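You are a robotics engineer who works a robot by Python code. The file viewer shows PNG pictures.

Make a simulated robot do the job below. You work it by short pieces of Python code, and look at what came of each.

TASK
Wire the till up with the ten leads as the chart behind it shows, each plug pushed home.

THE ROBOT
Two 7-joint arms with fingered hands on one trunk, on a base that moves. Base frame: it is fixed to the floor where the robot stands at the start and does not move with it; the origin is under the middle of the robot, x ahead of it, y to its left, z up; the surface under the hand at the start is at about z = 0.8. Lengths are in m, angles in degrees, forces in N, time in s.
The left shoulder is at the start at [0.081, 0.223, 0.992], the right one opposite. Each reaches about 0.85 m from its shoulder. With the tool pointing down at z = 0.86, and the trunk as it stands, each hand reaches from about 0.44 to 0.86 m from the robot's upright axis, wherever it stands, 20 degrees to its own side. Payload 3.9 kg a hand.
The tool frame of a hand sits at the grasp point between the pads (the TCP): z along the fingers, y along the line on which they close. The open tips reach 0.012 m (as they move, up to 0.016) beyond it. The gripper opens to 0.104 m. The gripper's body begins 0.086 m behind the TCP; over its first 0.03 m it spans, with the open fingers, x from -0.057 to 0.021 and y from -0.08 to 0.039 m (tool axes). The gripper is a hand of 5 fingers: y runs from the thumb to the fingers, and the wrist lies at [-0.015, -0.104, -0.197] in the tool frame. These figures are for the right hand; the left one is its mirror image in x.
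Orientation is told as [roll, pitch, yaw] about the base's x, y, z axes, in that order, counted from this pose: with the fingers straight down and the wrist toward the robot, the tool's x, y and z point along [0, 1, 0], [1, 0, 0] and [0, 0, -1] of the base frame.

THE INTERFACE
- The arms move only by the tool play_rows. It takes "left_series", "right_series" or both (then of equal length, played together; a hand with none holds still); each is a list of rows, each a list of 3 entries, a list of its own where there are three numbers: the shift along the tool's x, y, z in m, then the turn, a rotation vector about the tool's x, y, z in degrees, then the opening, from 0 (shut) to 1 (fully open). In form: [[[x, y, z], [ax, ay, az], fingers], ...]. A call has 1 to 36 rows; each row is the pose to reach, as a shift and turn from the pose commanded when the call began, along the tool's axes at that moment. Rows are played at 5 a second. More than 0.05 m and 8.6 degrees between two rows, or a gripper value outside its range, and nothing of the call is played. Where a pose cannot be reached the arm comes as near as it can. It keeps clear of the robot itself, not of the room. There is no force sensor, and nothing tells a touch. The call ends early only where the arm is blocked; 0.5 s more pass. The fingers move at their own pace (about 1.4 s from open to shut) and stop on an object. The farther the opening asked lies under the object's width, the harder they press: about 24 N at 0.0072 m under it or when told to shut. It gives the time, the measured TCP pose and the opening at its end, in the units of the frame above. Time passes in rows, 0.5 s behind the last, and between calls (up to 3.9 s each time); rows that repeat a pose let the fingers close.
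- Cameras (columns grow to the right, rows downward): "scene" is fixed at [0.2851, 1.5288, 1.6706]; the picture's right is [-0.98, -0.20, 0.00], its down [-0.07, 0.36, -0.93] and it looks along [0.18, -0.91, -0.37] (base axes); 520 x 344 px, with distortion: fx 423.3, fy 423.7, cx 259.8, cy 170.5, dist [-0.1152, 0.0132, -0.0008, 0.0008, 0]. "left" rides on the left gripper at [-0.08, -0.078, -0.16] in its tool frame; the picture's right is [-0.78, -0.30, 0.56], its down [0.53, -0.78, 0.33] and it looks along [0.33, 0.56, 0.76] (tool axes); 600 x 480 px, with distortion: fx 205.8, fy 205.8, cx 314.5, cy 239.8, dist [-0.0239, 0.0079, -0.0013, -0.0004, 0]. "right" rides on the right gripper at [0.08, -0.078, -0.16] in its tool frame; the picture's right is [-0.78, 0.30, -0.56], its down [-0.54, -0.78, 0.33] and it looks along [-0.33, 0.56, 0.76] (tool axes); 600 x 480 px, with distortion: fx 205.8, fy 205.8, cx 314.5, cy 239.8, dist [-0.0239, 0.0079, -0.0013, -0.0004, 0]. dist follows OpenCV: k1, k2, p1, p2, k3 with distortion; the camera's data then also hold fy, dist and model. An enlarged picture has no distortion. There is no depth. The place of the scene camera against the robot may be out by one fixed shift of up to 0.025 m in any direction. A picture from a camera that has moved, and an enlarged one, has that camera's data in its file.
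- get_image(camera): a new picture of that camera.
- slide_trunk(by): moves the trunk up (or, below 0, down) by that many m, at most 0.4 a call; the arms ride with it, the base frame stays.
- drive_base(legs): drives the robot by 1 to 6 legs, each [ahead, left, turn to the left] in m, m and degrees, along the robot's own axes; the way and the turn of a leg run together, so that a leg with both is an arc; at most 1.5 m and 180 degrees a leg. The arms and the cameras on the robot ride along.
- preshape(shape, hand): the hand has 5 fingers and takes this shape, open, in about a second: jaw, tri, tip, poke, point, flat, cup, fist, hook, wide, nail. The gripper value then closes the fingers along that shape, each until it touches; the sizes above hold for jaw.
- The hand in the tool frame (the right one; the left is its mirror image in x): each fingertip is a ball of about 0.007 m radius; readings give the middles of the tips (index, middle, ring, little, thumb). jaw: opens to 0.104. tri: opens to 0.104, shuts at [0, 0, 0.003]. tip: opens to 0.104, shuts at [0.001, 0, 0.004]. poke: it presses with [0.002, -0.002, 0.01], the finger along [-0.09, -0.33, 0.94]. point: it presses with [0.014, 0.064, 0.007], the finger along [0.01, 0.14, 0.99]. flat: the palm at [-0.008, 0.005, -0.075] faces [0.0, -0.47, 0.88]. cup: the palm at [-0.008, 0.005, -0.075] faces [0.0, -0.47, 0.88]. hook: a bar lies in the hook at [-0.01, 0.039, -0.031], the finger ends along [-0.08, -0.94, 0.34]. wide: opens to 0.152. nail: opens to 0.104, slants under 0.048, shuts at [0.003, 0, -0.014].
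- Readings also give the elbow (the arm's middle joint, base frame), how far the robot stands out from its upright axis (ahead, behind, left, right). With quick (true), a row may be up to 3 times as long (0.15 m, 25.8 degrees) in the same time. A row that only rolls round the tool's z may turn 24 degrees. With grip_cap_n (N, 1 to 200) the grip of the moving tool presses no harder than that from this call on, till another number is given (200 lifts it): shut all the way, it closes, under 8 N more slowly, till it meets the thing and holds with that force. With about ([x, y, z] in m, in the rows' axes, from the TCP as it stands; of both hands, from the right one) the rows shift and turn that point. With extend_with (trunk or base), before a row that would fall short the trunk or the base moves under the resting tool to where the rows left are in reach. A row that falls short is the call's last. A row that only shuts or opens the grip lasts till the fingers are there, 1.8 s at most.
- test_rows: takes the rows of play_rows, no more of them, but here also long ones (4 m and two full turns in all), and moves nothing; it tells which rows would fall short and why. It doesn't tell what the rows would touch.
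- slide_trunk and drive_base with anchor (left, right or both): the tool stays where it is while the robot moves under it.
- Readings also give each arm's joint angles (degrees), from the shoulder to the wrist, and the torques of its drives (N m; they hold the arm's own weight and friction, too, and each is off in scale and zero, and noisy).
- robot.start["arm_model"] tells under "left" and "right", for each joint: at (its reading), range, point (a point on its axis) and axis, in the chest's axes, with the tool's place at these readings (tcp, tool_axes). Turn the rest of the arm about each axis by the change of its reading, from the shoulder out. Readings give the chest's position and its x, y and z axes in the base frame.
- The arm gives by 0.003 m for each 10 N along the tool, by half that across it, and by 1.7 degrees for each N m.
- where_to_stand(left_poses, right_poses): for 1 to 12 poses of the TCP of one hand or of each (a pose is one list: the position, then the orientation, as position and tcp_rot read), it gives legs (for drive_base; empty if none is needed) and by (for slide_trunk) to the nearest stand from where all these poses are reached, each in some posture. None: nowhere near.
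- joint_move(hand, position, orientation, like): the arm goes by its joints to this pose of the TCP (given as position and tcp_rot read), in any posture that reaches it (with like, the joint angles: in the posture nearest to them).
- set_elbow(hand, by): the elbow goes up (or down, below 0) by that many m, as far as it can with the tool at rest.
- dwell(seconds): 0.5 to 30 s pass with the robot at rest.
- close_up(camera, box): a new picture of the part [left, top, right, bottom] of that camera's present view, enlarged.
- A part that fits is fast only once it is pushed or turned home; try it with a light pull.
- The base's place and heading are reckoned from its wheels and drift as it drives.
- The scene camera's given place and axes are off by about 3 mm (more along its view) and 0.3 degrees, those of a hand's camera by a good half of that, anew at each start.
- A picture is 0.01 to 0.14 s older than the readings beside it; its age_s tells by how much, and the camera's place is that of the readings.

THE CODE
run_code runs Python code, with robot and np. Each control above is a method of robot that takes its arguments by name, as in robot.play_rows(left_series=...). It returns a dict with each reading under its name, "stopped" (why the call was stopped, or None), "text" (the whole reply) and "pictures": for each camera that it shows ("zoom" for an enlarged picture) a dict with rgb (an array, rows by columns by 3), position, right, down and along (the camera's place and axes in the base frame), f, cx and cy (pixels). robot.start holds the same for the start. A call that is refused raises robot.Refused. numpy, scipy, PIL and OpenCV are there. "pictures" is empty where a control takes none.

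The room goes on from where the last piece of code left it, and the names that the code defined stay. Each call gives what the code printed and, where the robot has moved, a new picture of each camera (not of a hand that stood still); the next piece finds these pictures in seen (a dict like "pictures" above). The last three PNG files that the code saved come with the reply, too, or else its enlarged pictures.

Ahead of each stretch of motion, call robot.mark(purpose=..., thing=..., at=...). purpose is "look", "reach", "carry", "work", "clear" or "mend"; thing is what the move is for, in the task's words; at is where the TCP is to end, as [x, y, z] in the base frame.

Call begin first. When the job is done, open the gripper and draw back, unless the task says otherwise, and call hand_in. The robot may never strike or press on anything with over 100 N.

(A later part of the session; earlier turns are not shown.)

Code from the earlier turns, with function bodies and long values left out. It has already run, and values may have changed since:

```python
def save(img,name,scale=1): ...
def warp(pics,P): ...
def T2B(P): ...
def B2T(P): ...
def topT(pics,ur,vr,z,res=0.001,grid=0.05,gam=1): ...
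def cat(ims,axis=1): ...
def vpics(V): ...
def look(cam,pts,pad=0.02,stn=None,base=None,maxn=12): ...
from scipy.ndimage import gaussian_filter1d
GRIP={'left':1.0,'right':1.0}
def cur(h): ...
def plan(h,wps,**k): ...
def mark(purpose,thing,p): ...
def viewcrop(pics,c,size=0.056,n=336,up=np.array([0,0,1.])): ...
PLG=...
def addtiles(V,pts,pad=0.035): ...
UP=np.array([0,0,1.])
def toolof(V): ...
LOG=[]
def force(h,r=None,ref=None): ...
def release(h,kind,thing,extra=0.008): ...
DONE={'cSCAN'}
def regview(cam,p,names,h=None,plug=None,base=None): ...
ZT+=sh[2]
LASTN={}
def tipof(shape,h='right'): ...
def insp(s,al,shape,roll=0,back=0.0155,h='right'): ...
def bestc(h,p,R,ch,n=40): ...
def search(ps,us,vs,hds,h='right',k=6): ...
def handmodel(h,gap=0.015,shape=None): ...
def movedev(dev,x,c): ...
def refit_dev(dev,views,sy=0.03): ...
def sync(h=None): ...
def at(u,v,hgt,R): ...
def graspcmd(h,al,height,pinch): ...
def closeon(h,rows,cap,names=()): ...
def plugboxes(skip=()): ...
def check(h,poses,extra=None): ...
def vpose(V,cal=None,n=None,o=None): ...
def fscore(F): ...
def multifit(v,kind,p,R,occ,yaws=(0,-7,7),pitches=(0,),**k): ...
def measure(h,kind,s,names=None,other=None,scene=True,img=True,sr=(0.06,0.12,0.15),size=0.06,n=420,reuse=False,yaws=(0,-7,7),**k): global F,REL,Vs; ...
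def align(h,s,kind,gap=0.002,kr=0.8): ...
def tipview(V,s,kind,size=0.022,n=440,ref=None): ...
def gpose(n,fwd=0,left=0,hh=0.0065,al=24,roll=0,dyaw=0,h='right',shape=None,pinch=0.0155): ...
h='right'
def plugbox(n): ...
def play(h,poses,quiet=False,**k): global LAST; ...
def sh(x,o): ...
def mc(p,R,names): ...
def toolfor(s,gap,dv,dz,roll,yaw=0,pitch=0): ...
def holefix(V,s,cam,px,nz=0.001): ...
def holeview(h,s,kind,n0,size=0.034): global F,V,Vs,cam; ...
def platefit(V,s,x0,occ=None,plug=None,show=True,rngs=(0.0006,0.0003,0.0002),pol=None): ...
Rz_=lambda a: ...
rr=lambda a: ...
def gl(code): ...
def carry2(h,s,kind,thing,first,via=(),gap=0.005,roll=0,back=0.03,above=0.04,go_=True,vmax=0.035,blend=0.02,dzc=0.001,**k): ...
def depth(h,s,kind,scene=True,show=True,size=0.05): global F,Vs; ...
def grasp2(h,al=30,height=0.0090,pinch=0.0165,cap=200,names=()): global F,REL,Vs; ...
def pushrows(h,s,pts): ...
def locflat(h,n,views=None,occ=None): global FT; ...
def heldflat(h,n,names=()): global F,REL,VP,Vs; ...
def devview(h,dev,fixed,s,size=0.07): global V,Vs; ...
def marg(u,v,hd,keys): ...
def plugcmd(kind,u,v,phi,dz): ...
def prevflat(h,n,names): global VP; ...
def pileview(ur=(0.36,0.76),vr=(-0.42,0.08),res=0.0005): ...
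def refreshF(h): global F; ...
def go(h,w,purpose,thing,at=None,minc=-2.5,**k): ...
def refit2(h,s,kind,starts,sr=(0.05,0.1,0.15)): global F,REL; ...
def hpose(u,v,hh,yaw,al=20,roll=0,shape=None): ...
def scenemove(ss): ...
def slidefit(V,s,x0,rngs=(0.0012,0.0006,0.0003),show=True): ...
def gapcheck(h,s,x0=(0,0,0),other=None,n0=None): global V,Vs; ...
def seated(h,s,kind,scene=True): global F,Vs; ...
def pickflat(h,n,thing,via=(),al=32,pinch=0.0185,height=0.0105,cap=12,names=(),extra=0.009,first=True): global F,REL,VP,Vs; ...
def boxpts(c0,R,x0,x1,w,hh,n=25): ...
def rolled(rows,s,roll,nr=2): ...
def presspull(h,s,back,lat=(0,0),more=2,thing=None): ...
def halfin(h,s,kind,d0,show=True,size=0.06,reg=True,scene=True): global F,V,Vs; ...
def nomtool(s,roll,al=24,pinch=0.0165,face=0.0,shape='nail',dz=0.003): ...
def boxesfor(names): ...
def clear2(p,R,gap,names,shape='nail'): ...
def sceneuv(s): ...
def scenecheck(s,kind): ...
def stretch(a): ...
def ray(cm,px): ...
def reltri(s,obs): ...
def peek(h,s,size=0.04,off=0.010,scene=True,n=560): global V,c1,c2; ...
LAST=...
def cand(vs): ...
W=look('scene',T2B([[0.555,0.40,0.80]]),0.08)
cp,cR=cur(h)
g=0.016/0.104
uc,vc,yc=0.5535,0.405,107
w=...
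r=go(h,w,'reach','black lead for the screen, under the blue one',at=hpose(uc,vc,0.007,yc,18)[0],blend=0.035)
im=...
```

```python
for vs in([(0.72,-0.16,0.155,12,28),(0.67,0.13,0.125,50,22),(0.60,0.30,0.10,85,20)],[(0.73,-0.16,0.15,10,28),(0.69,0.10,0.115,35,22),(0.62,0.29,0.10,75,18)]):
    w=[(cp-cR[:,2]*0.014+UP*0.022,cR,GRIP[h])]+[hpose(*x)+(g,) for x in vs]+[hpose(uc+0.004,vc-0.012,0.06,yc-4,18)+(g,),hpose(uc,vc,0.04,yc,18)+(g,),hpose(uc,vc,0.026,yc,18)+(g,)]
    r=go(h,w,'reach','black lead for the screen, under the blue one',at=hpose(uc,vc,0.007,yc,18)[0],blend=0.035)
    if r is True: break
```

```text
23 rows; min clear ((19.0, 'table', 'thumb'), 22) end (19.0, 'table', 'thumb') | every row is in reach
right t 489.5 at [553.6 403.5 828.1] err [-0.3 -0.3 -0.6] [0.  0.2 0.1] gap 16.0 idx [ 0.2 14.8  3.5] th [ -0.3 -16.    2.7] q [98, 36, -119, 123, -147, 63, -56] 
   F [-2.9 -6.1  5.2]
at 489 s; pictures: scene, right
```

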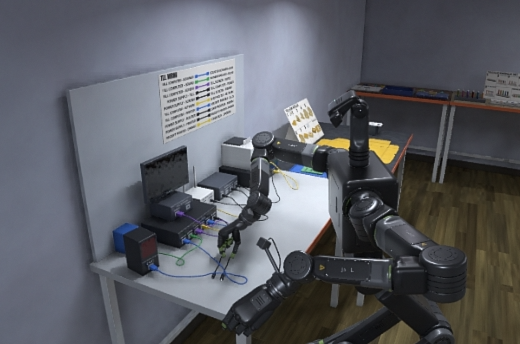

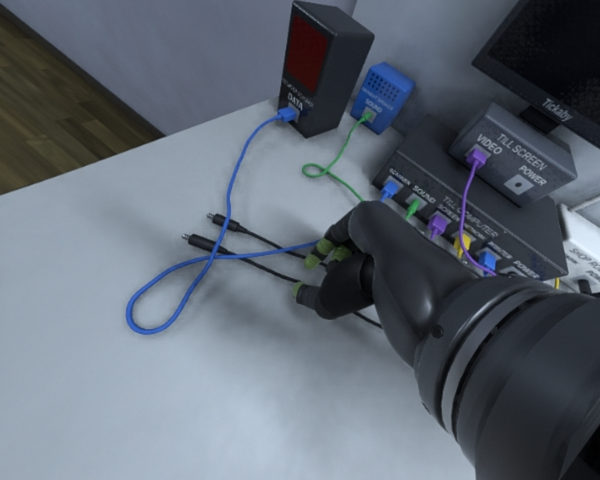

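```python
if r is True:
    LASTN.pop(h,None); pts=T2B([[uc,vc,0.801],[0.53,0.47,0.805]]); VP,_=regview(h,pts,[]); addtiles(VP,pts,0.045)
    im=topT(vpics(VP),(0.49,0.63),(0.35,0.55),ZT+0.002,res=0.0002,grid=0.02,gam=0.8); save(im,'a.png')
    tp,tR=toolof(VP); print([(B2T(tp+tR@f_)*1000).round(1) for f_ in np.array(LAST[h+'_fingertips'])[[0,4]]])
    save(scenecheck('prDATA','usb'),'b.png')
```

```text
[array([566.8, 408.9, 825.2]), array([537.5, 399.2, 826. ])]
  vs prDATA tip [ 7.76 -0.    0.  ] face -1.2 ypr [0.6 1.1 0.1] sd [0.78 0.55 0.43] [1.1 1.4 1.7] [(15, 0.6)]
at 489 s; pictures: a.png, b.png
```

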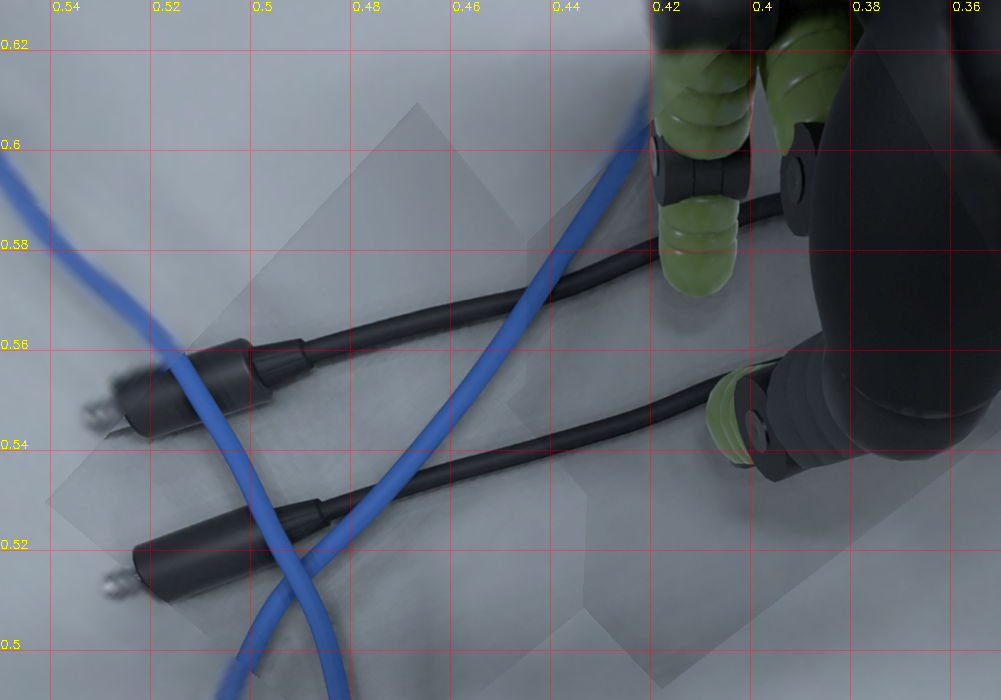

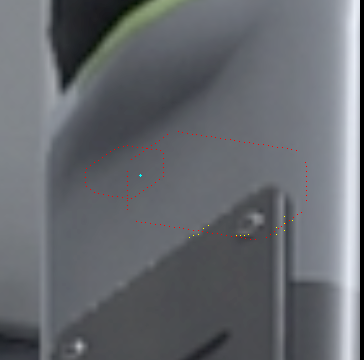

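```python
cp,cR=cur(h); tp,tR=toolof(VP); off=cp-tp
def tpose(u,v,hh,yaw,al=18): 
    p_,R_=hpose(u,v,hh,yaw,al); return p_,R_
dn=cp+T2B([0.0017,0.0003,-0.0197])
for end in((0.535,0.255,88),(0.55,0.25,92),(0.565,0.25,98)):
    ws=[(dn,cR),(dn+T2B([0.006,-0.045,0.0012]),cR),tpose((0.56+end[0])/2+0.003,0.305,0.009,(107+end[2])/2),tpose(end[0],end[1],0.009,end[2])]
    ph=np.radians(end[2]); PLG['Kx']=('bar',end[0]+0.105*np.cos(ph),end[1]+0.105*np.sin(ph),end[2])
    ws+=[tpose(end[0],end[1]+0.02,0.05,end[2]),gpose('Kx',0,0,0.06,shape='nail'),gpose('Kx',0,0,0.02,shape='nail')]
    t=check(h,plan(h,ws,blend=0.01,vmax=0.025))
```

```text
18 rows; min clear ((-4.8, 'table', 'thumb'), 17) end (-4.8, 'table', 'thumb') | every row is in reach
18 rows; min clear ((-4.8, 'table', 'thumb'), 17) end (-4.8, 'table', 'thumb') | every row is in reach
18 rows; min clear ((-4.8, 'table', 'thumb'), 17) end (-4.8, 'table', 'thumb') | every row is in reach
at 489 s; pictures: scene
```

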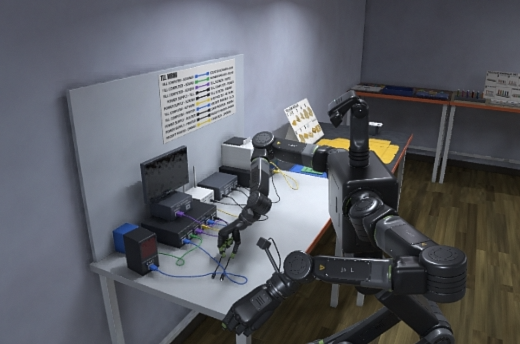

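```python
ref=LAST
rows=plan(h,[(dn,cR,g)],vmax=0.009,acc=1.5)+[(dn,cR,0.0)]
play(h,rows,grip_cap_n=8); print(force(h,LAST,ref)[0])
```

```text
right t 491.0 at [553.  405.5 813. ] err [-2.5  1.4  4. ] [0.1 0.3 0.4] gap 0.4 idx [1.3 7.3 3.8] th [  1.2 -12.8   4.2] q [96, 36, -119, 122, -150, 62, -55] 
   F [-0.6 -5.4 -1.7]
[ 2.4  0.8 -7.1]
at 491 s; pictures: scene, right
```

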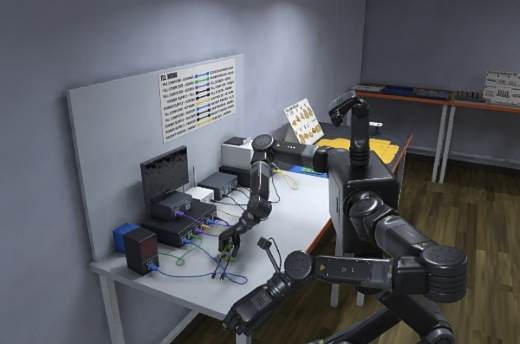

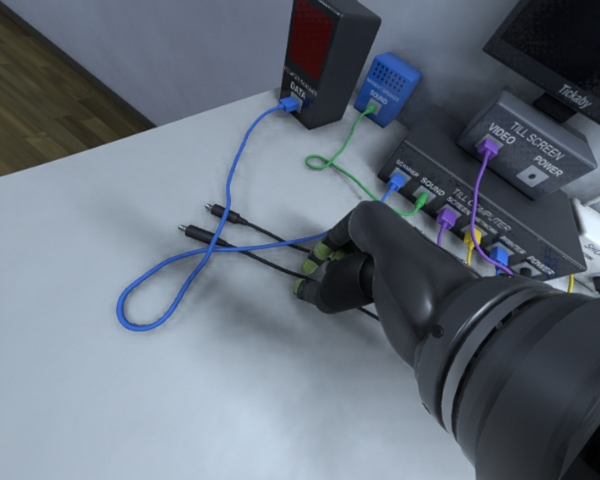

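```python
pts=T2B([[uc,vc,0.801]]); VP,_=regview(h,pts,[]); addtiles(VP,pts,0.035); a,_=viewcrop(vpics(VP),T2B([uc,vc+0.01,0.803]),0.06,600); save(a,'a.png')
r_=robot.get_image(camera=h); print([k for k in r_])
tp,tR=toolof(VP); print([(B2T(tp+tR@f_)*1000).round(1) for f_ in np.array(LAST[h+'_fingertips'])[[0,4]]])
```

```text
['stopped', 'text', 'taken', 'pictures']
[array([558.3, 408.6, 808.3]), array([539.1, 402.7, 808. ])]
at 491 s; pictures: a.png
```

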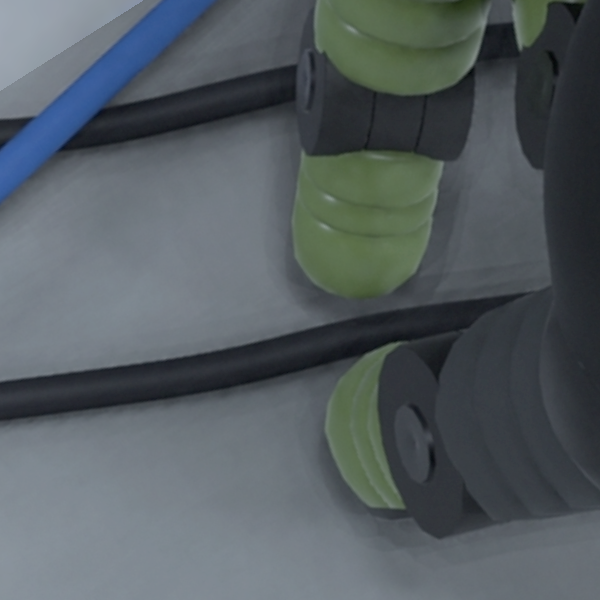

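```python
cp,cR=cur(h); p1=cp+T2B([0.0005,0,0.0032])
play(h,[(p1,cR,0.09),(p1,cR,0.09),(p1,cR,0.0)],grip_cap_n=14); print(force(h,LAST,ref)[0])
```

```text
right t 492.3 at [555.3 405.2 811.9] err [-0.8  1.1 -0.3] [-0.1  0.4  0.1] gap 0.2 idx [1.7 3.7 4.2] th [ 0.5 -5.5  2.4] q [98, 36, -120, 122, -149, 62, -54] 
   F [-2.8 -4.4  3.7]
[ 0.2  1.7 -1.6]
at 492 s; pictures: scene
```

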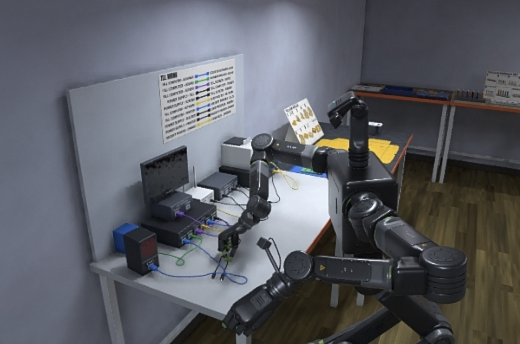

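```python
VP,_=regview(h,pts,[]); addtiles(VP,pts,0.035); a,_=viewcrop(vpics(VP),T2B([uc,vc+0.01,0.803]),0.06,600)
W=look('scene',pts,0.04); b,_=viewcrop(vpics(W),T2B([uc,vc,0.806]),0.07,600); save(cat([a,b]),'a.png')
tp,tR=toolof(VP); print([(B2T(tp+tR@f_)*1000).round(1) for f_ in np.array(LAST[h+'_fingertips'])[[0,4]]])
```

```text
[array([559. , 407.8, 808.5]), array([550.7, 403.4, 809.9])]
at 492 s; pictures: a.png
```

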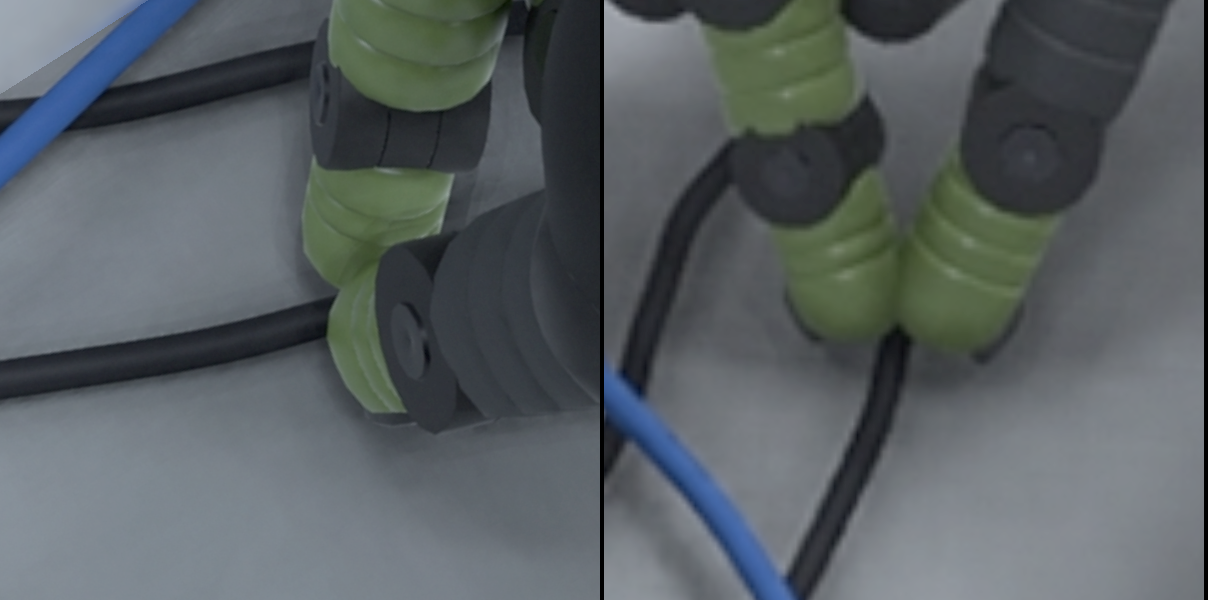

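```python
cp,cR=cur(h); mark('work','draw the black lead out from under the blue one',hpose(0.545,0.255,0.009,90,18)[0])
rows=[(cp+T2B(x),cR,0) for x in([0.001,-0.003,-0.0012],[0.003,-0.011,-0.0015],[0.005,-0.021,-0.0015],[0.006,-0.028,-0.0015])]
play(h,rows); print(force(h,LAST,ref)[0])
W=look('scene',T2B([[0.545,0.45,0.80]]),0.08); save(topT(vpics(W),(0.49,0.63),(0.31,0.55),ZT+0.002,res=0.00025,grid=0.02,gam=0.8),'a.png')
```

```text
right t 493.7 at [562.3 377.  812.4] err [0.3 0.9 1.7] [0.  0.2 0.1] gap 0.2 idx [3.3 2.1 4.3] th [-0.7 -5.   2. ] q [98, 41, -122, 124, -151, 60, -56] 
   F [-2.7 -6.7  1.1]
[ 0.4 -0.4 -4.6]
at 494 s; pictures: scene, right, a.png
```

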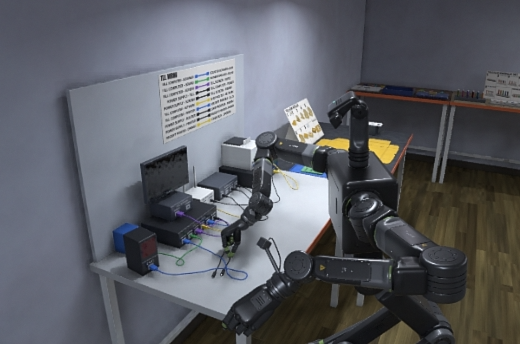

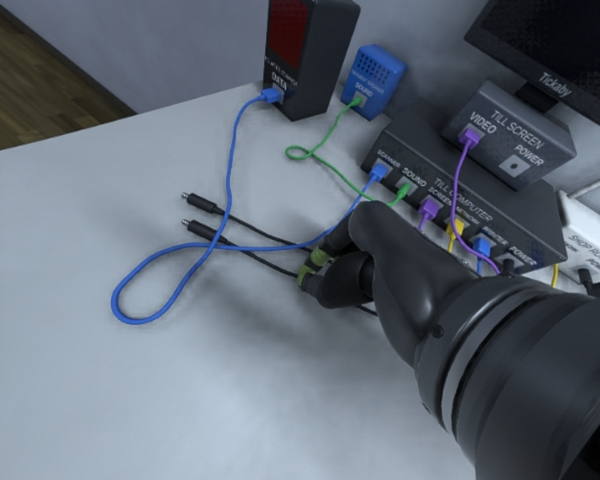

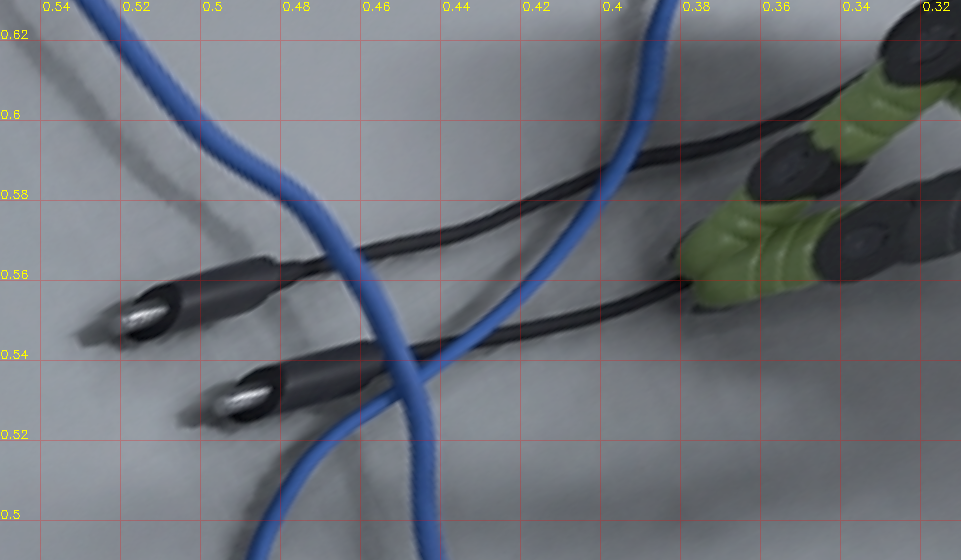

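```python
pts=T2B([[0.50,0.455,0.808],[0.45,0.46,0.803],[0.55,0.45,0.81],[0.60,0.50,0.815]]); VP,_=regview(h,pts,[]); addtiles(VP,pts,0.045)
W=look('scene',T2B([[0.50,0.46,0.80]]),0.09)
def bluemask(a): a=a.astype(float); return (a[...,2]-a[...,0])/(a.sum(2)+30)
def tracez(us,vr,hs=np.arange(0.002,0.026,0.001)):
    for u in us:
        out=[]; vv=np.arange(vr[0],vr[1],0.00025)
        for H_ in hs:
            P_=T2B(np.stack([np.full_like(vv,u),vv,np.full_like(vv,ZT+H_)],-1))[None]
            m=np.clip(bluemask(warp(vpics(VP),P_))[0]-0.1,0,1)*np.clip(bluemask(warp(vpics(W),P_))[0]-0.1,0,1); m=gaussian_filter1d(m,5); out.append(m)
        out=np.array(out); res=[]
        for k in range(2):
            i,j=np.unravel_index(out.argmax(),out.shape); res.append((round(vv[j]*1000,1),round(hs[i]*1000),round(out[i,j]*1000,1))); out[:,max(0,j-50):j+50]=0
        print(round(u*1000),res)
tracez(np.arange(0.44,0.60,0.01),(0.40,0.54))
print(B2T(vpics(VP)[0]['position']))
a=topT(vpics(VP),(0.40,0.66),(0.34,0.60),ZT+0.008,res=0.0004,grid=0.02,gam=0.8); b=topT(vpics(W),(0.40,0.66),(0.34,0.60),ZT+0.008,res=0.0004,grid=0.02,gam=0.8); save(cat([a,b]),'a.png')
```

```text
440 [(np.float64(400.0), 2, np.float64(0.0)), (np.float64(400.0), 2, np.float64(0.0))]
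450 [(np.float64(458.0), 15, np.float64(67.0)), (np.float64(477.5), 2, np.float64(59.1))]
460 [(np.float64(446.0), 7, np.float64(60.3)), (np.float64(484.7), 2, np.float64(59.2))]
470 [(np.float64(445.7), 8, np.float64(54.3)), (np.float64(487.2), 3, np.float64(50.5))]
480 [(np.float64(488.5), 3, np.float64(60.8)), (np.float64(448.2), 8, np.float64(57.8))]
490 [(np.float64(488.5), 4, np.float64(62.6)), (np.float64(451.7), 9, np.float64(57.7))]
500 [(np.float64(485.0), 5, np.float64(65.9)), (np.float64(454.2), 10, np.float64(62.6))]
510 [(np.float64(479.7), 7, np.float64(65.7)), (np.float64(455.5), 11, np.float64(60.3))]
520 [(np.float64(465.5), 16, np.float64(70.7)), (np.float64(452.7), 12, np.float64(1.3))]
530 [(np.float64(455.5), 11, np.float64(71.0)), (np.float64(468.0), 11, np.float64(0.0))]
540 [(np.float64(451.5), 2, np.float64(67.7)), (np.float64(466.5), 12, np.float64(62.7))]
550 [(np.float64(431.0), 11, np.float64(66.5)), (np.float64(470.7), 11, np.float64(63.2))]
560 [(np.float64(421.2), 10, np.float64(66.4)), (np.float64(477.2), 11, np.float64(65.9))]
570 [(np.float64(413.2), 9, np.float64(68.6)), (np.float64(484.5), 11, np.float64(65.1))]
580 [(np.float64(494.0), 9, np.float64(68.4)), (np.float64(406.5), 9, np.float64(56.2))]
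590 [(np.float64(507.5), 9, np.float64(69.0)), (np.float64(400.0), 8, np.float64(45.2))]
[0.47854886 0.37554021 0.99244348]
at 494 s; pictures: a.png
```

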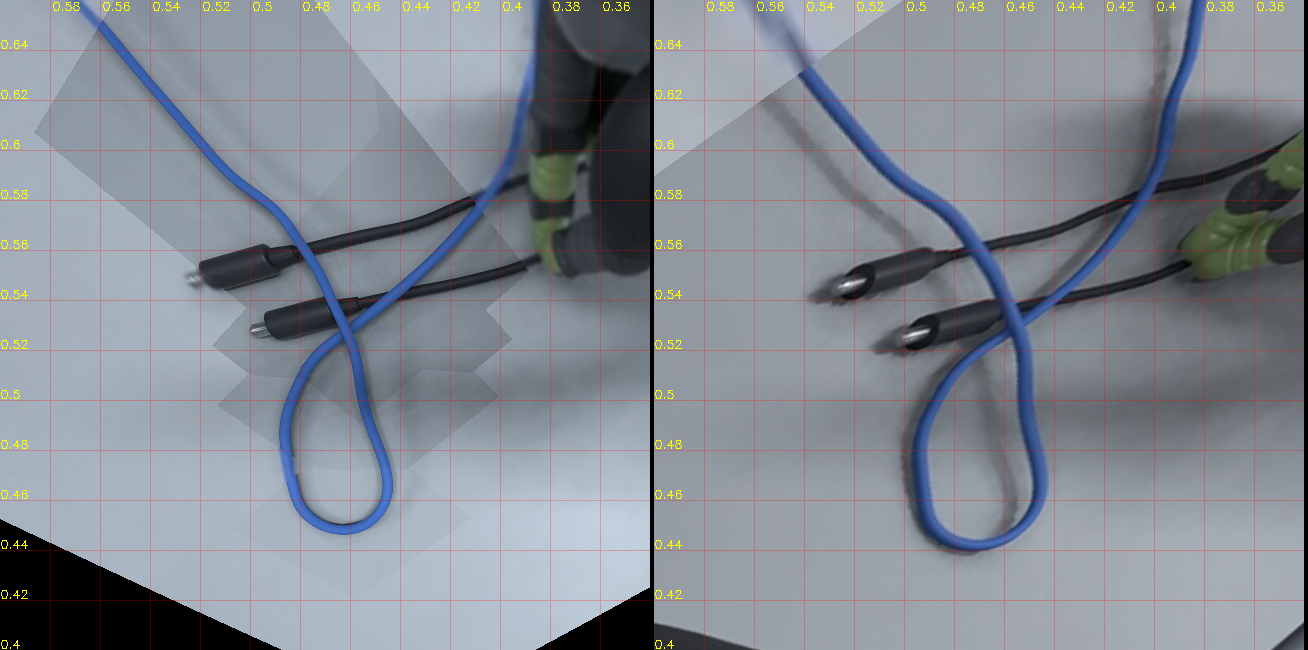

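```python
cp,cR=cur(h); g=0.016/0.104
tracez(np.arange(0.446,0.472,0.003),(0.435,0.462))
def b2path(u,v,yaw,al,yaw2):
    return [(cp+UP*0.004,cR,g),(cp+UP*0.035,cR,g),hpose(u+0.01,v-0.01,0.045,yaw,al)+(g,),hpose(u,v,0.03,yaw,al)+(g,),hpose(u,v,0.0095,yaw,al)+(g,),hpose(u+0.01,v+0.01,0.06,yaw,al)+(0,),hpose(0.50,0.58,0.09,(yaw+yaw2)/2,al)+(0,),hpose(0.55,0.65,0.05,yaw2,al)+(0,),hpose(0.56,0.625,0.012,yaw2,al)+(0,)]
for u,v,yaw,al,y2 in((0.456,0.449,135,18,110),(0.462,0.446,150,12,120),(0.48,0.448,160,12,130),(0.485,0.45,45,15,45),(0.485,0.45,30,10,40)):
    print(u,v,yaw,end=': '); t=check(h,plan(h,b2path(u,v,yaw,al,y2),blend=0.01,vmax=0.03))
```

```text
446 [(np.float64(462.0), 2, np.float64(59.0)), (np.float64(435.0), 2, np.float64(0.0))]
449 [(np.float64(462.0), 18, np.float64(71.8)), (np.float64(449.2), 10, np.float64(0.4))]
452 [(np.float64(462.0), 20, np.float64(68.3)), (np.float64(449.2), 8, np.float64(41.0))]
455 [(np.float64(449.0), 8, np.float64(63.1)), (np.float64(435.0), 2, np.float64(0.0))]
458 [(np.float64(447.0), 7, np.float64(61.3)), (np.float64(435.0), 2, np.float64(0.0))]
461 [(np.float64(445.7), 7, np.float64(60.2)), (np.float64(435.0), 2, np.float64(0.0))]
464 [(np.float64(445.2), 7, np.float64(58.5)), (np.float64(435.0), 2, np.float64(0.0))]
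467 [(np.float64(445.2), 7, np.float64(55.8)), (np.float64(435.0), 2, np.float64(0.0))]
470 [(np.float64(445.7), 8, np.float64(54.3)), (np.float64(435.0), 2, np.float64(0.0))]
0.456 0.449 135: 21 rows; min clear ((5.0, 'table', 'thumb'), 20) end (5.0, 'table', 'thumb') | every row is in reach
0.462 0.446 150: 23 rows; min clear ((5.0, 'table', 'thumb'), 22) end (5.0, 'table', 'thumb') | every row is in reach
0.48 0.448 160: 24 rows; min clear ((5.0, 'table', 'thumb'), 23) end (5.0, 'table', 'thumb') | every row is in reach
0.485 0.45 45: 25 rows; min clear ((5.0, 'table', 'thumb'), 24) end (5.0, 'table', 'thumb') | right hand would fall short: row 20, 21, 22, 23, 24, 25 (row 20: joint 2 at its end (1 is at the shoulder); short by 0.009 m and 0.0 degrees; the last pose is in reach with the trunk moved by -0.1 m; with extend_with the robot looks for a place from which the rows are in reach)
0.485 0.45 30: 27 rows; min clear ((5.0, 'table', 'thumb'), 26) end (5.0, 'table', 'thumb') | right hand would fall short: row 21, 22, 23, 24, 25, 26, 27 (row 21: joint 2, 6 at its end (1 is at the shoulder); short by 0.016 m and 1.0 degrees; no clear posture reaches the last pose from here; it does with the base 0.1 m ahead and 0.0 to the left; it does with the tool turned by [14.0, -5.0, 2.0] degrees about the base axes; with extend_with the robot looks for a place from which the rows ar
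at 494 s; pictures: scene
```

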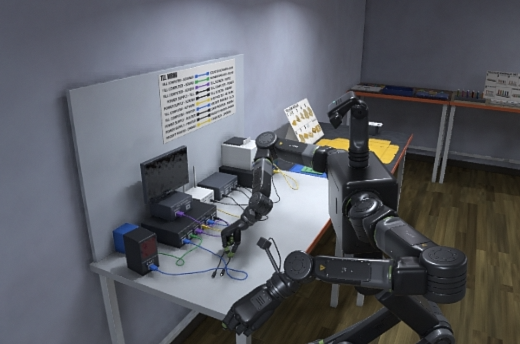

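```python
ub,vb,yb=0.4575,0.4475,140; g=0.018/0.104
mark('clear','black lead',cp+UP*0.035); play(h,[(cp+UP*0.002,cR,g)],quiet=True); cp,cR=cur(h)
w=[(cp+UP*0.03,cR,g),hpose(0.50,0.42,0.055,125,18)+(g,),hpose(ub,vb,0.036,yb,18)+(g,),hpose(ub,vb,0.0100,yb,18)+(g,)]
poses=plan(h,w,blend=0.015,vmax=0.025,acc=3); t=check(h,poses); ref=LAST
if 'every row' in t['text']: mark('reach','blue scanner lead lying on the black one',poses[-1][0]); play(h,poses+[poses[-1][:2]+(0.0,)],grip_cap_n=8); print(force(h,LAST,ref)[0])
```

```text
11 rows; min clear ((3.0, 'table', 'thumb'), 10) end (3.0, 'table', 'thumb') | every row is in reach
right t 497.8 at [457.8 447.7 813. ] err [-0.7  1.   0.3] [ 0.1 -0.1 -0.1] gap 2.2 idx [1.2 7.1 4. ] th [ -0.4 -11.2   2.5] q [99, 30, -122, 123, -150, 45, -73] 
   F [-1.8 -9.1  5. ]
[-0.5 -2.   0.2]
at 498 s; pictures: scene, right
```

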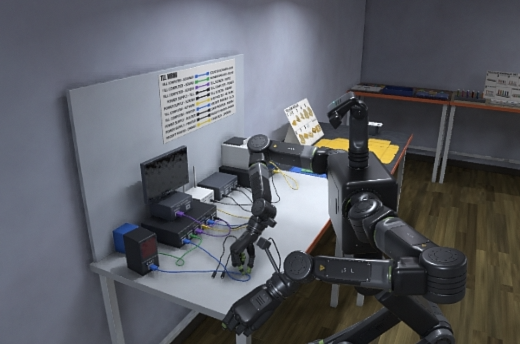

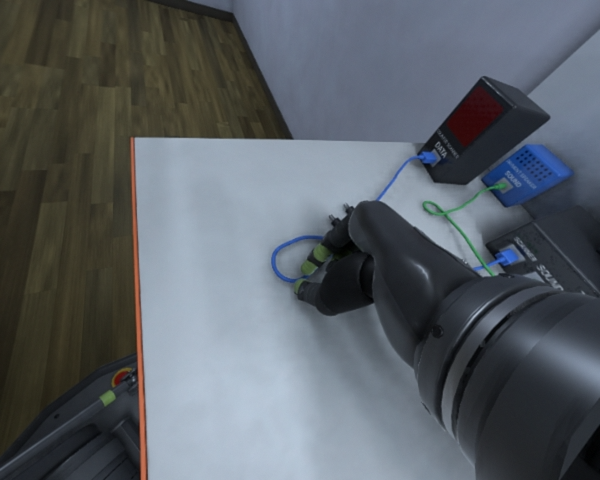

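```python
pts=T2B([[ub,vb,0.806]]); VP,_=regview(h,pts,[]); addtiles(VP,pts,0.035); a,_=viewcrop(vpics(VP),pts[0],0.06,500)
W=look('scene',pts,0.04); b,_=viewcrop(vpics(W),pts[0],0.07,500); save(cat([a,b]),'a.png')
tp,tR=toolof(VP); print([(B2T(tp+tR@f_)*1000).round(1) for f_ in np.array(LAST[h+'_fingertips'])[[0,4]]])
```

```text
[array([461.4, 454.5, 808.3]), array([451.2, 439.2, 809.2])]
at 498 s; pictures: a.png
```

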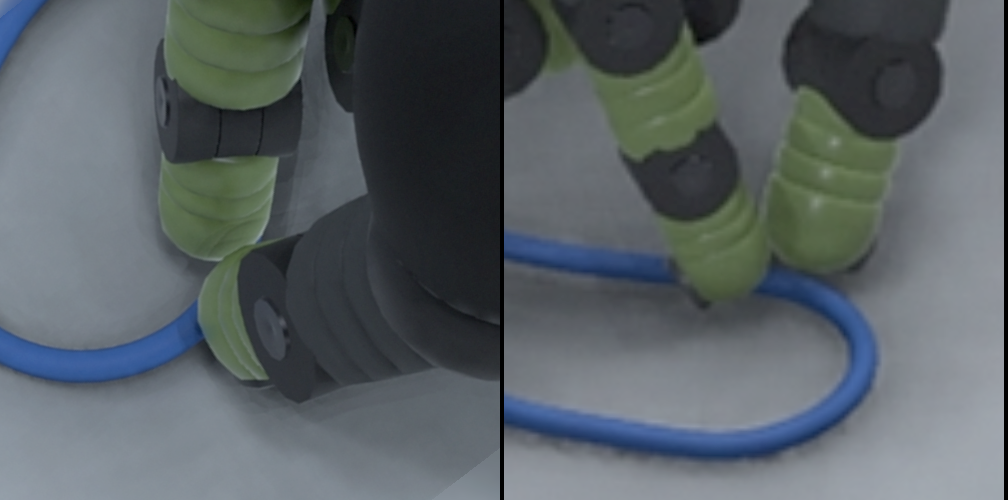

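```python
cp,cR=cur(h); mark('carry','blue scanner lead, laid aside off the black one',hpose(0.58,0.625,0.012,105,18)[0])
play(h,[(cp+UP*z_,cR,0) for z_ in(0.003,0.009,0.016)],grip_cap_n=12)
W=look('scene',pts,0.05); b,_=viewcrop(vpics(W),pts[0]+UP*0.01,0.09,600); save(b,'a.png')
```

```text
right t 499.1 at [459.4 448.7 827.7] err [ 1.  2. -1.] [ 0.1 -0.1 -0.1] gap 0.0 idx [1.7 2.8 3.7] th [-2.8 -5.8  3.7] q [101, 30, -121, 124, -147, 45, -73] 
   F [-0.8 -9.3  7.1]
at 499 s; pictures: scene, right, a.png
```

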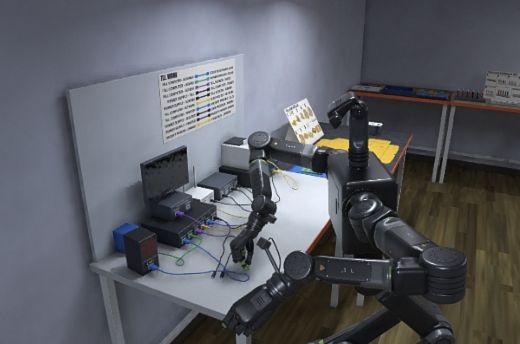

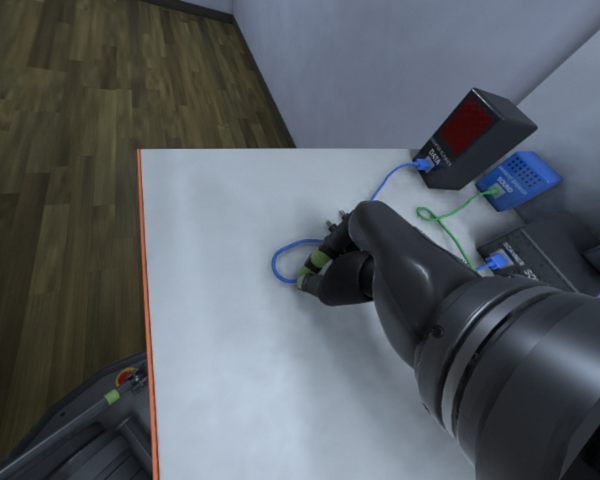

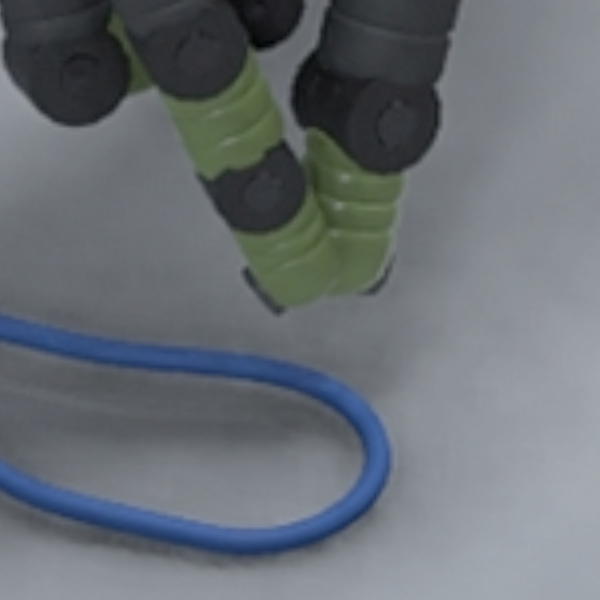

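```python
ub,vb,yb=0.504,0.4545,163; g=0.013/0.104; cp,cR=cur(h)
w=[hpose(0.485,0.452,0.034,152,15)+(g,),hpose(ub,vb,0.028,yb,12)+(g,),hpose(ub,vb,0.0098,yb,12)+(g,)]
poses=plan(h,w,blend=0.008,vmax=0.018,acc=2); t=check(h,poses); ref=LAST
if 'every row' in t['text']: mark('mend','blue scanner lead lying on the black one',poses[-1][0]); play(h,[(p_,R_,g) for p_,R_,_ in poses]); print(force(h,LAST,ref)[0])
pts=T2B([[ub,vb,0.809]]); VP,_=regview(h,pts,[]); addtiles(VP,pts,0.035); a,_=viewcrop(vpics(VP),pts[0],0.07,560)
W=look('scene',pts,0.04); b,_=viewcrop(vpics(W),pts[0],0.08,560); save(cat([a,b]),'a.png')
tp,tR=toolof(VP); print([(B2T(tp+tR@f_)*1000).round(1) for f_ in np.array(LAST[h+'_fingertips'])[[0,4]]])
```

```text
6 rows; min clear ((2.8, 'table', 'thumb'), 5) end (2.8, 'table', 'thumb') | every row is in reach
right t 500.7 at [507.1 456.7 813.9] err [2.3 2.4 1.3] [0.  0.1 0. ] gap 13.0 idx [ 0.4 13.   4.3] th [  0.1 -15.2   2.9] q [107, 27, -130, 109, -122, 20, -116] 
   F [-1.8 -7.5 -0.1]
[ 0.   2.1 -7.4]
[array([507.5, 468.1, 811.1]), array([499.7, 440.9, 812.3])]
at 501 s; pictures: scene, right, a.png
```

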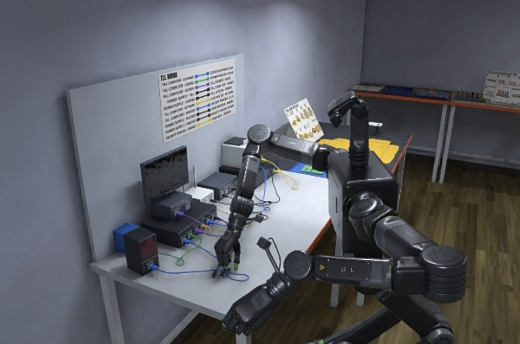

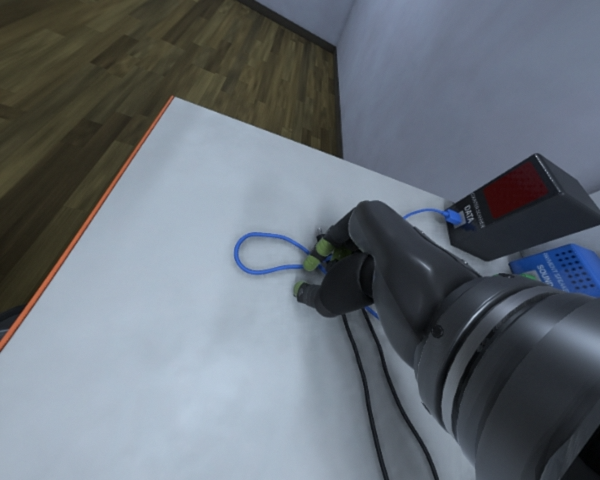

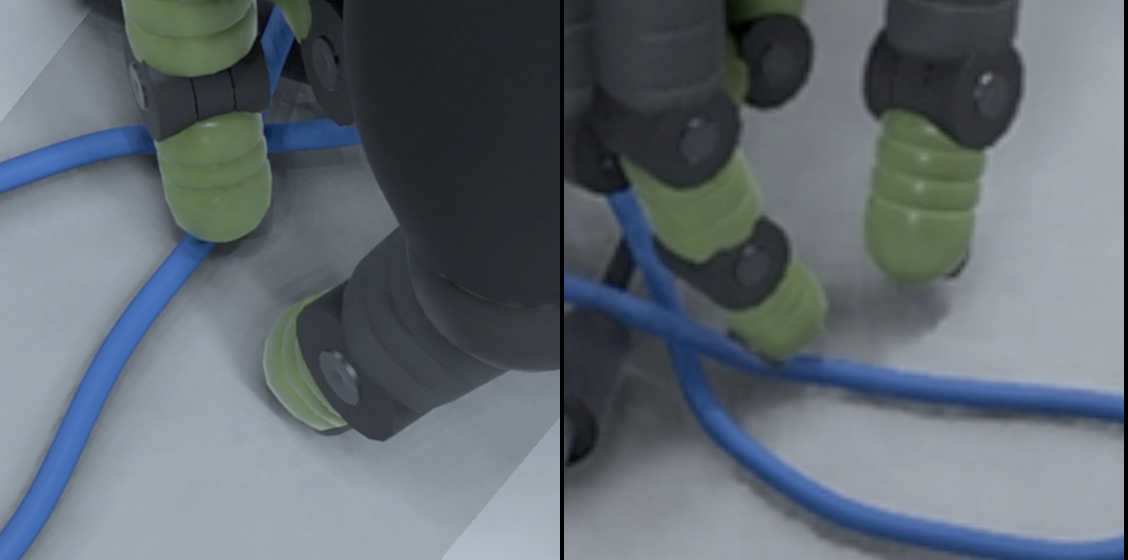

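```python
cp,cR=cur(h); play(h,[(cp+UP*z_,cR,GRIP[h]) for z_ in(0.006,0.015,0.021)])
```

```text
right t 501.8 at [505.7 454.5 834.3] err [0.9 0.3 0.7] [-0.1  0.2  0. ] gap 12.2 idx [ 0.4 13.   4.3] th [  0.1 -15.2   2.9] q [108, 28, -128, 110, -116, 22, -121] 
   F [-1.1 -6.2  3.6]
at 502 s; pictures: scene, right
```

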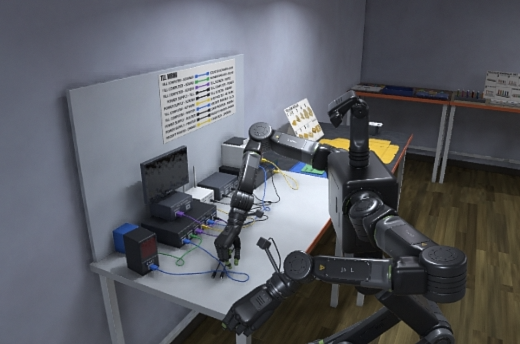

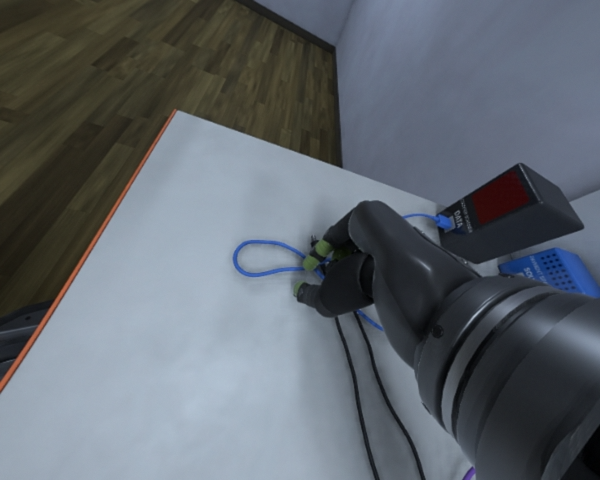

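```python
pts=T2B([[0.50,0.465,0.808],[0.46,0.47,0.803],[0.53,0.47,0.81]]); VP,_=regview(h,pts,[]); addtiles(VP,pts,0.04)
W=look('scene',T2B([[0.50,0.47,0.80]]),0.08)
tracez(np.arange(0.46,0.54,0.008),(0.43,0.53))
print(B2T(vpics(VP)[0]['position'])); tp,tR=toolof(VP); print([(B2T(tp+tR@f_)*1000).round(1) for f_ in np.array(LAST[h+'_fingertips'])[[0,4]]])
a=topT(vpics(VP),(0.42,0.60),(0.40,0.56),ZT+0.008,res=0.00028,grid=0.02,gam=0.8); b=topT(vpics(W),(0.42,0.60),(0.40,0.56),ZT+0.008,res=0.00028,grid=0.02,gam=0.8); save(cat([a,b]),'a.png')
```

```text
460 [(np.float64(495.7), 4, np.float64(62.3)), (np.float64(456.2), 9, np.float64(56.0))]
468 [(np.float64(497.0), 4, np.float64(61.3)), (np.float64(459.2), 9, np.float64(59.0))]
476 [(np.float64(497.2), 4, np.float64(60.3)), (np.float64(462.2), 9, np.float64(59.0))]
484 [(np.float64(496.2), 5, np.float64(64.2)), (np.float64(465.5), 10, np.float64(58.5))]
492 [(np.float64(493.2), 5, np.float64(60.5)), (np.float64(467.2), 10, np.float64(60.4))]
500 [(np.float64(490.0), 6, np.float64(65.3)), (np.float64(468.7), 11, np.float64(60.9))]
508 [(np.float64(485.5), 7, np.float64(58.5)), (np.float64(469.7), 9, np.float64(16.2))]
516 [(np.float64(430.0), 2, np.float64(0.0)), (np.float64(430.0), 2, np.float64(0.0))]
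524 [(np.float64(469.2), 9, np.float64(63.8)), (np.float64(481.7), 13, np.float64(1.0))]
532 [(np.float64(466.7), 3, np.float64(62.6)), (np.float64(483.0), 14, np.float64(58.5))]
540 [(np.float64(478.7), 7, np.float64(0.0)), (np.float64(430.0), 2, np.float64(0.0))]
[0.43870624 0.39045586 1.01059522]
[array([506.4, 467.8, 828.6]), array([498.6, 440.6, 830. ])]
at 502 s; pictures: a.png
```

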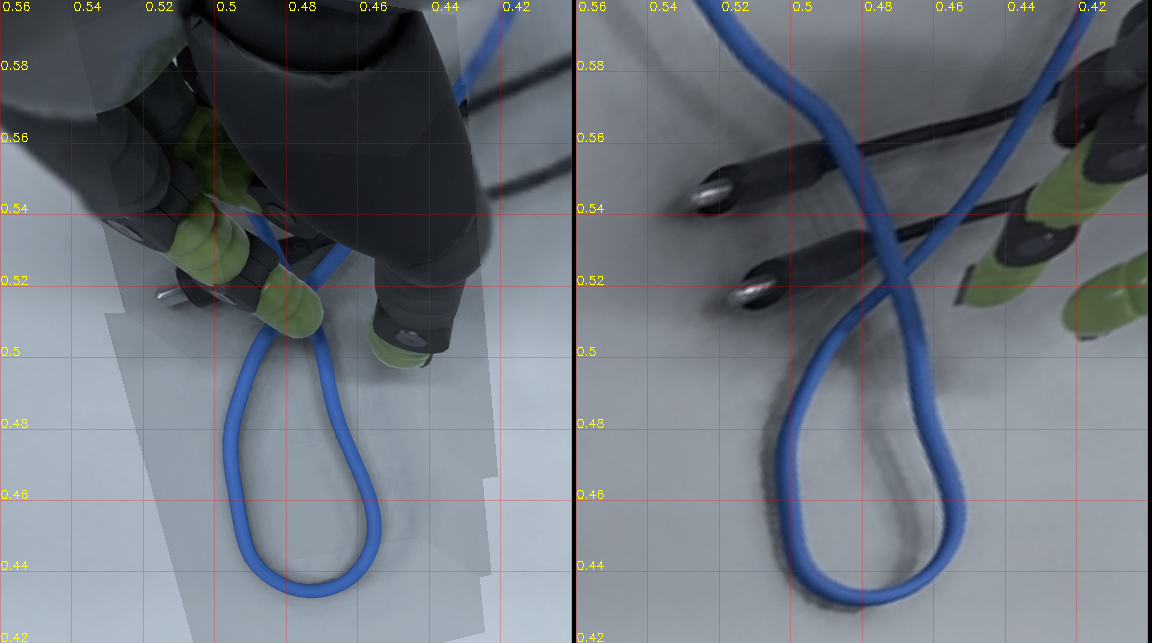

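```python
cp,cR=cur(h); g=0.0115/0.104; dxy=T2B([0.497-0.5025,0.4668-0.4542,0]); pz=cp+dxy; pz[2]=0.8124
rows=plan(h,[(cp+dxy*0.95-UP*0.004,cR,g),(pz,cR,g)],blend=0.004,vmax=0.012,acc=1.5); ref=LAST
play(h,rows); print(force(h,LAST,ref)[0])
pts=T2B([[0.497,0.467,0.809]]); VP,_=regview(h,pts,[]); addtiles(VP,pts,0.035); a,_=viewcrop(vpics(VP),pts[0],0.06,500)
W=look('scene',pts,0.04); b,_=viewcrop(vpics(W),pts[0],0.07,500); save(cat([a,b]),'a.png')
tp,tR=toolof(VP); print([(B2T(tp+tR@f_)*1000).round(1) for f_ in np.array(LAST[h+'_fingertips'])[[0,4]]])
```

```text
right t 502.9 at [500.5 467.5 812.2] err [ 1.2  0.7 -0.2] [-0.2  0.4  0. ] gap 11.9 idx [ 0.4 13.   4.3] th [ -0.7 -13.7   2.7] q [104, 26, -126, 108, -121, 23, -118] 
   F [-1.5 -8.4  4.8]
[-0.5 -2.2  1.2]
[array([501.1, 479.6, 807.4]), array([494.6, 453.7, 808.9])]
at 503 s; pictures: scene, right, a.png
```

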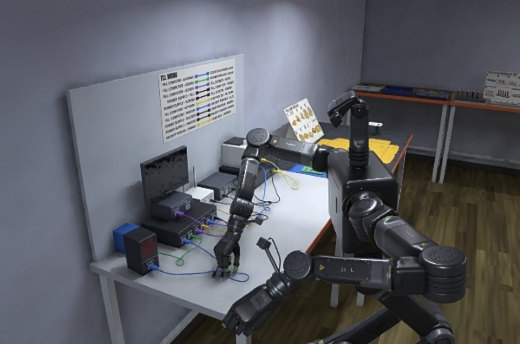

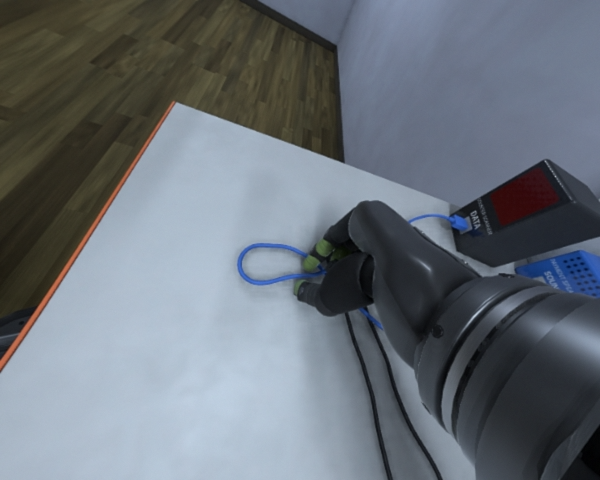

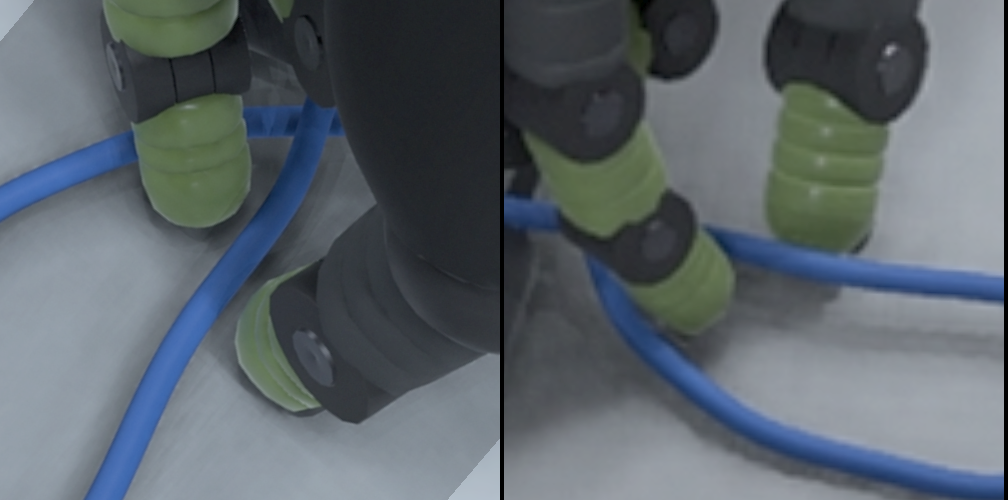

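```python
cp,cR=cur(h); p1=cp-UP*0.0008
play(h,[(p1,cR,GRIP[h]),(p1,cR,0)],grip_cap_n=8)
mark('carry','blue scanner lead, laid aside off the black one',hpose(0.55,0.635,0.012,128,12)[0])
play(h,[(p1+UP*z_,cR,0) for z_ in(0.003,0.009,0.018,0.026)])
W=look('scene',pts,0.05); b,_=viewcrop(vpics(W),pts[0]+UP*0.015,0.10,600); save(b,'a.png')
```

```text
right t 504.0 at [498.8 467.5 813. ] err [-0.5  0.6  1.4] [-0.1  0.2  0. ] gap 0.0 idx [0.6 7.7 5. ] th [ 0.8 -7.4  5.1] q [104, 26, -126, 108, -121, 23, -118] 
   F [-0.7 -5.3 -0.5]
right t 505.4 at [500.  467.8 836.5] err [ 0.7  0.9 -1.1] [-0.1  0.3  0. ] gap 0.0 idx [2.5 7.4 5.2] th [ 1.4 -6.9  5. ] q [108, 26, -126, 110, -116, 23, -120] 
   F [-0.8 -6.5  3.9]
at 505 s; pictures: scene, right, a.png
```

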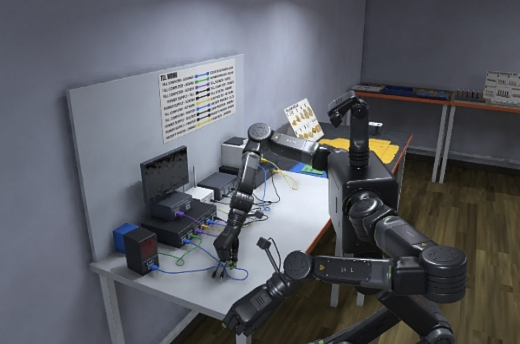

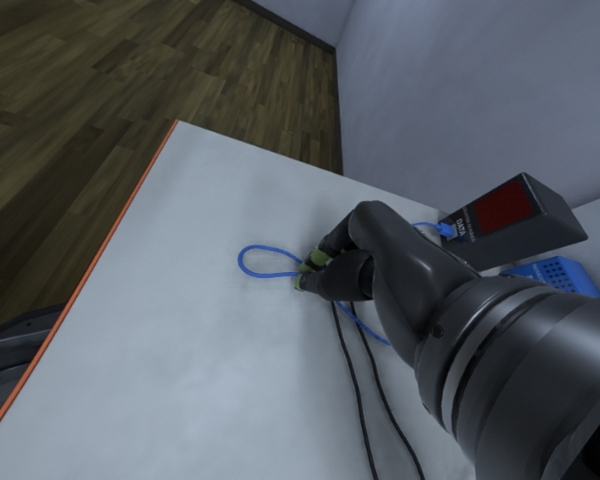

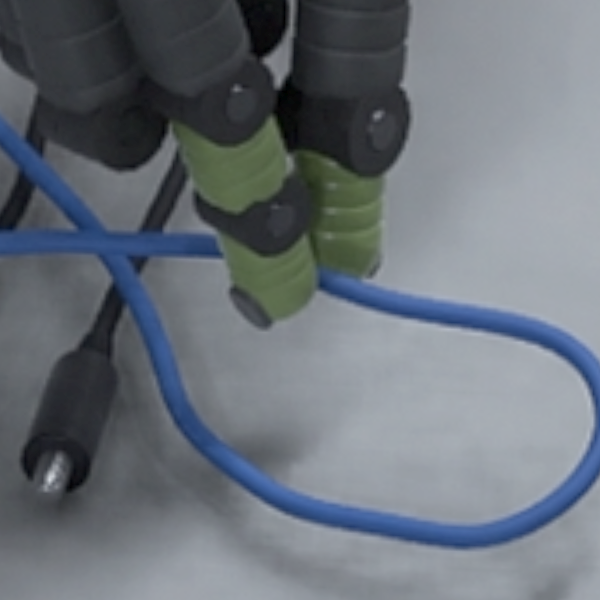

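```python
w=[hpose(0.515,0.505,0.085,160,12),hpose(0.555,0.575,0.14,155,12),hpose(0.585,0.605,0.08,152,12),hpose(0.595,0.60,0.014,152,12)]
r=go(h,w,'carry','blue scanner lead, laid aside off the black one',blend=0.03,vmax=0.03)
W,im=pileview((0.40,0.82),(0.20,0.68),0.0005); save(im,'a.png')
```

```text
14 rows; min clear ((7.0, 'table', 'thumb'), 13) end (7.0, 'table', 'thumb') | every row is in reach
right t 508.9 at [596.7 601.7 815.8] err [ 1.   2.1 -1. ] [-0.4  0.1  0.2] gap 0.0 idx [2.5 7.4 5.2] th [ 1.4 -6.9  5. ] q [97, 7, -118, 69, -87, 27, -146] 
   F [-3.2 -6.7  4.5]
at 509 s; pictures: scene, right, a.png
```

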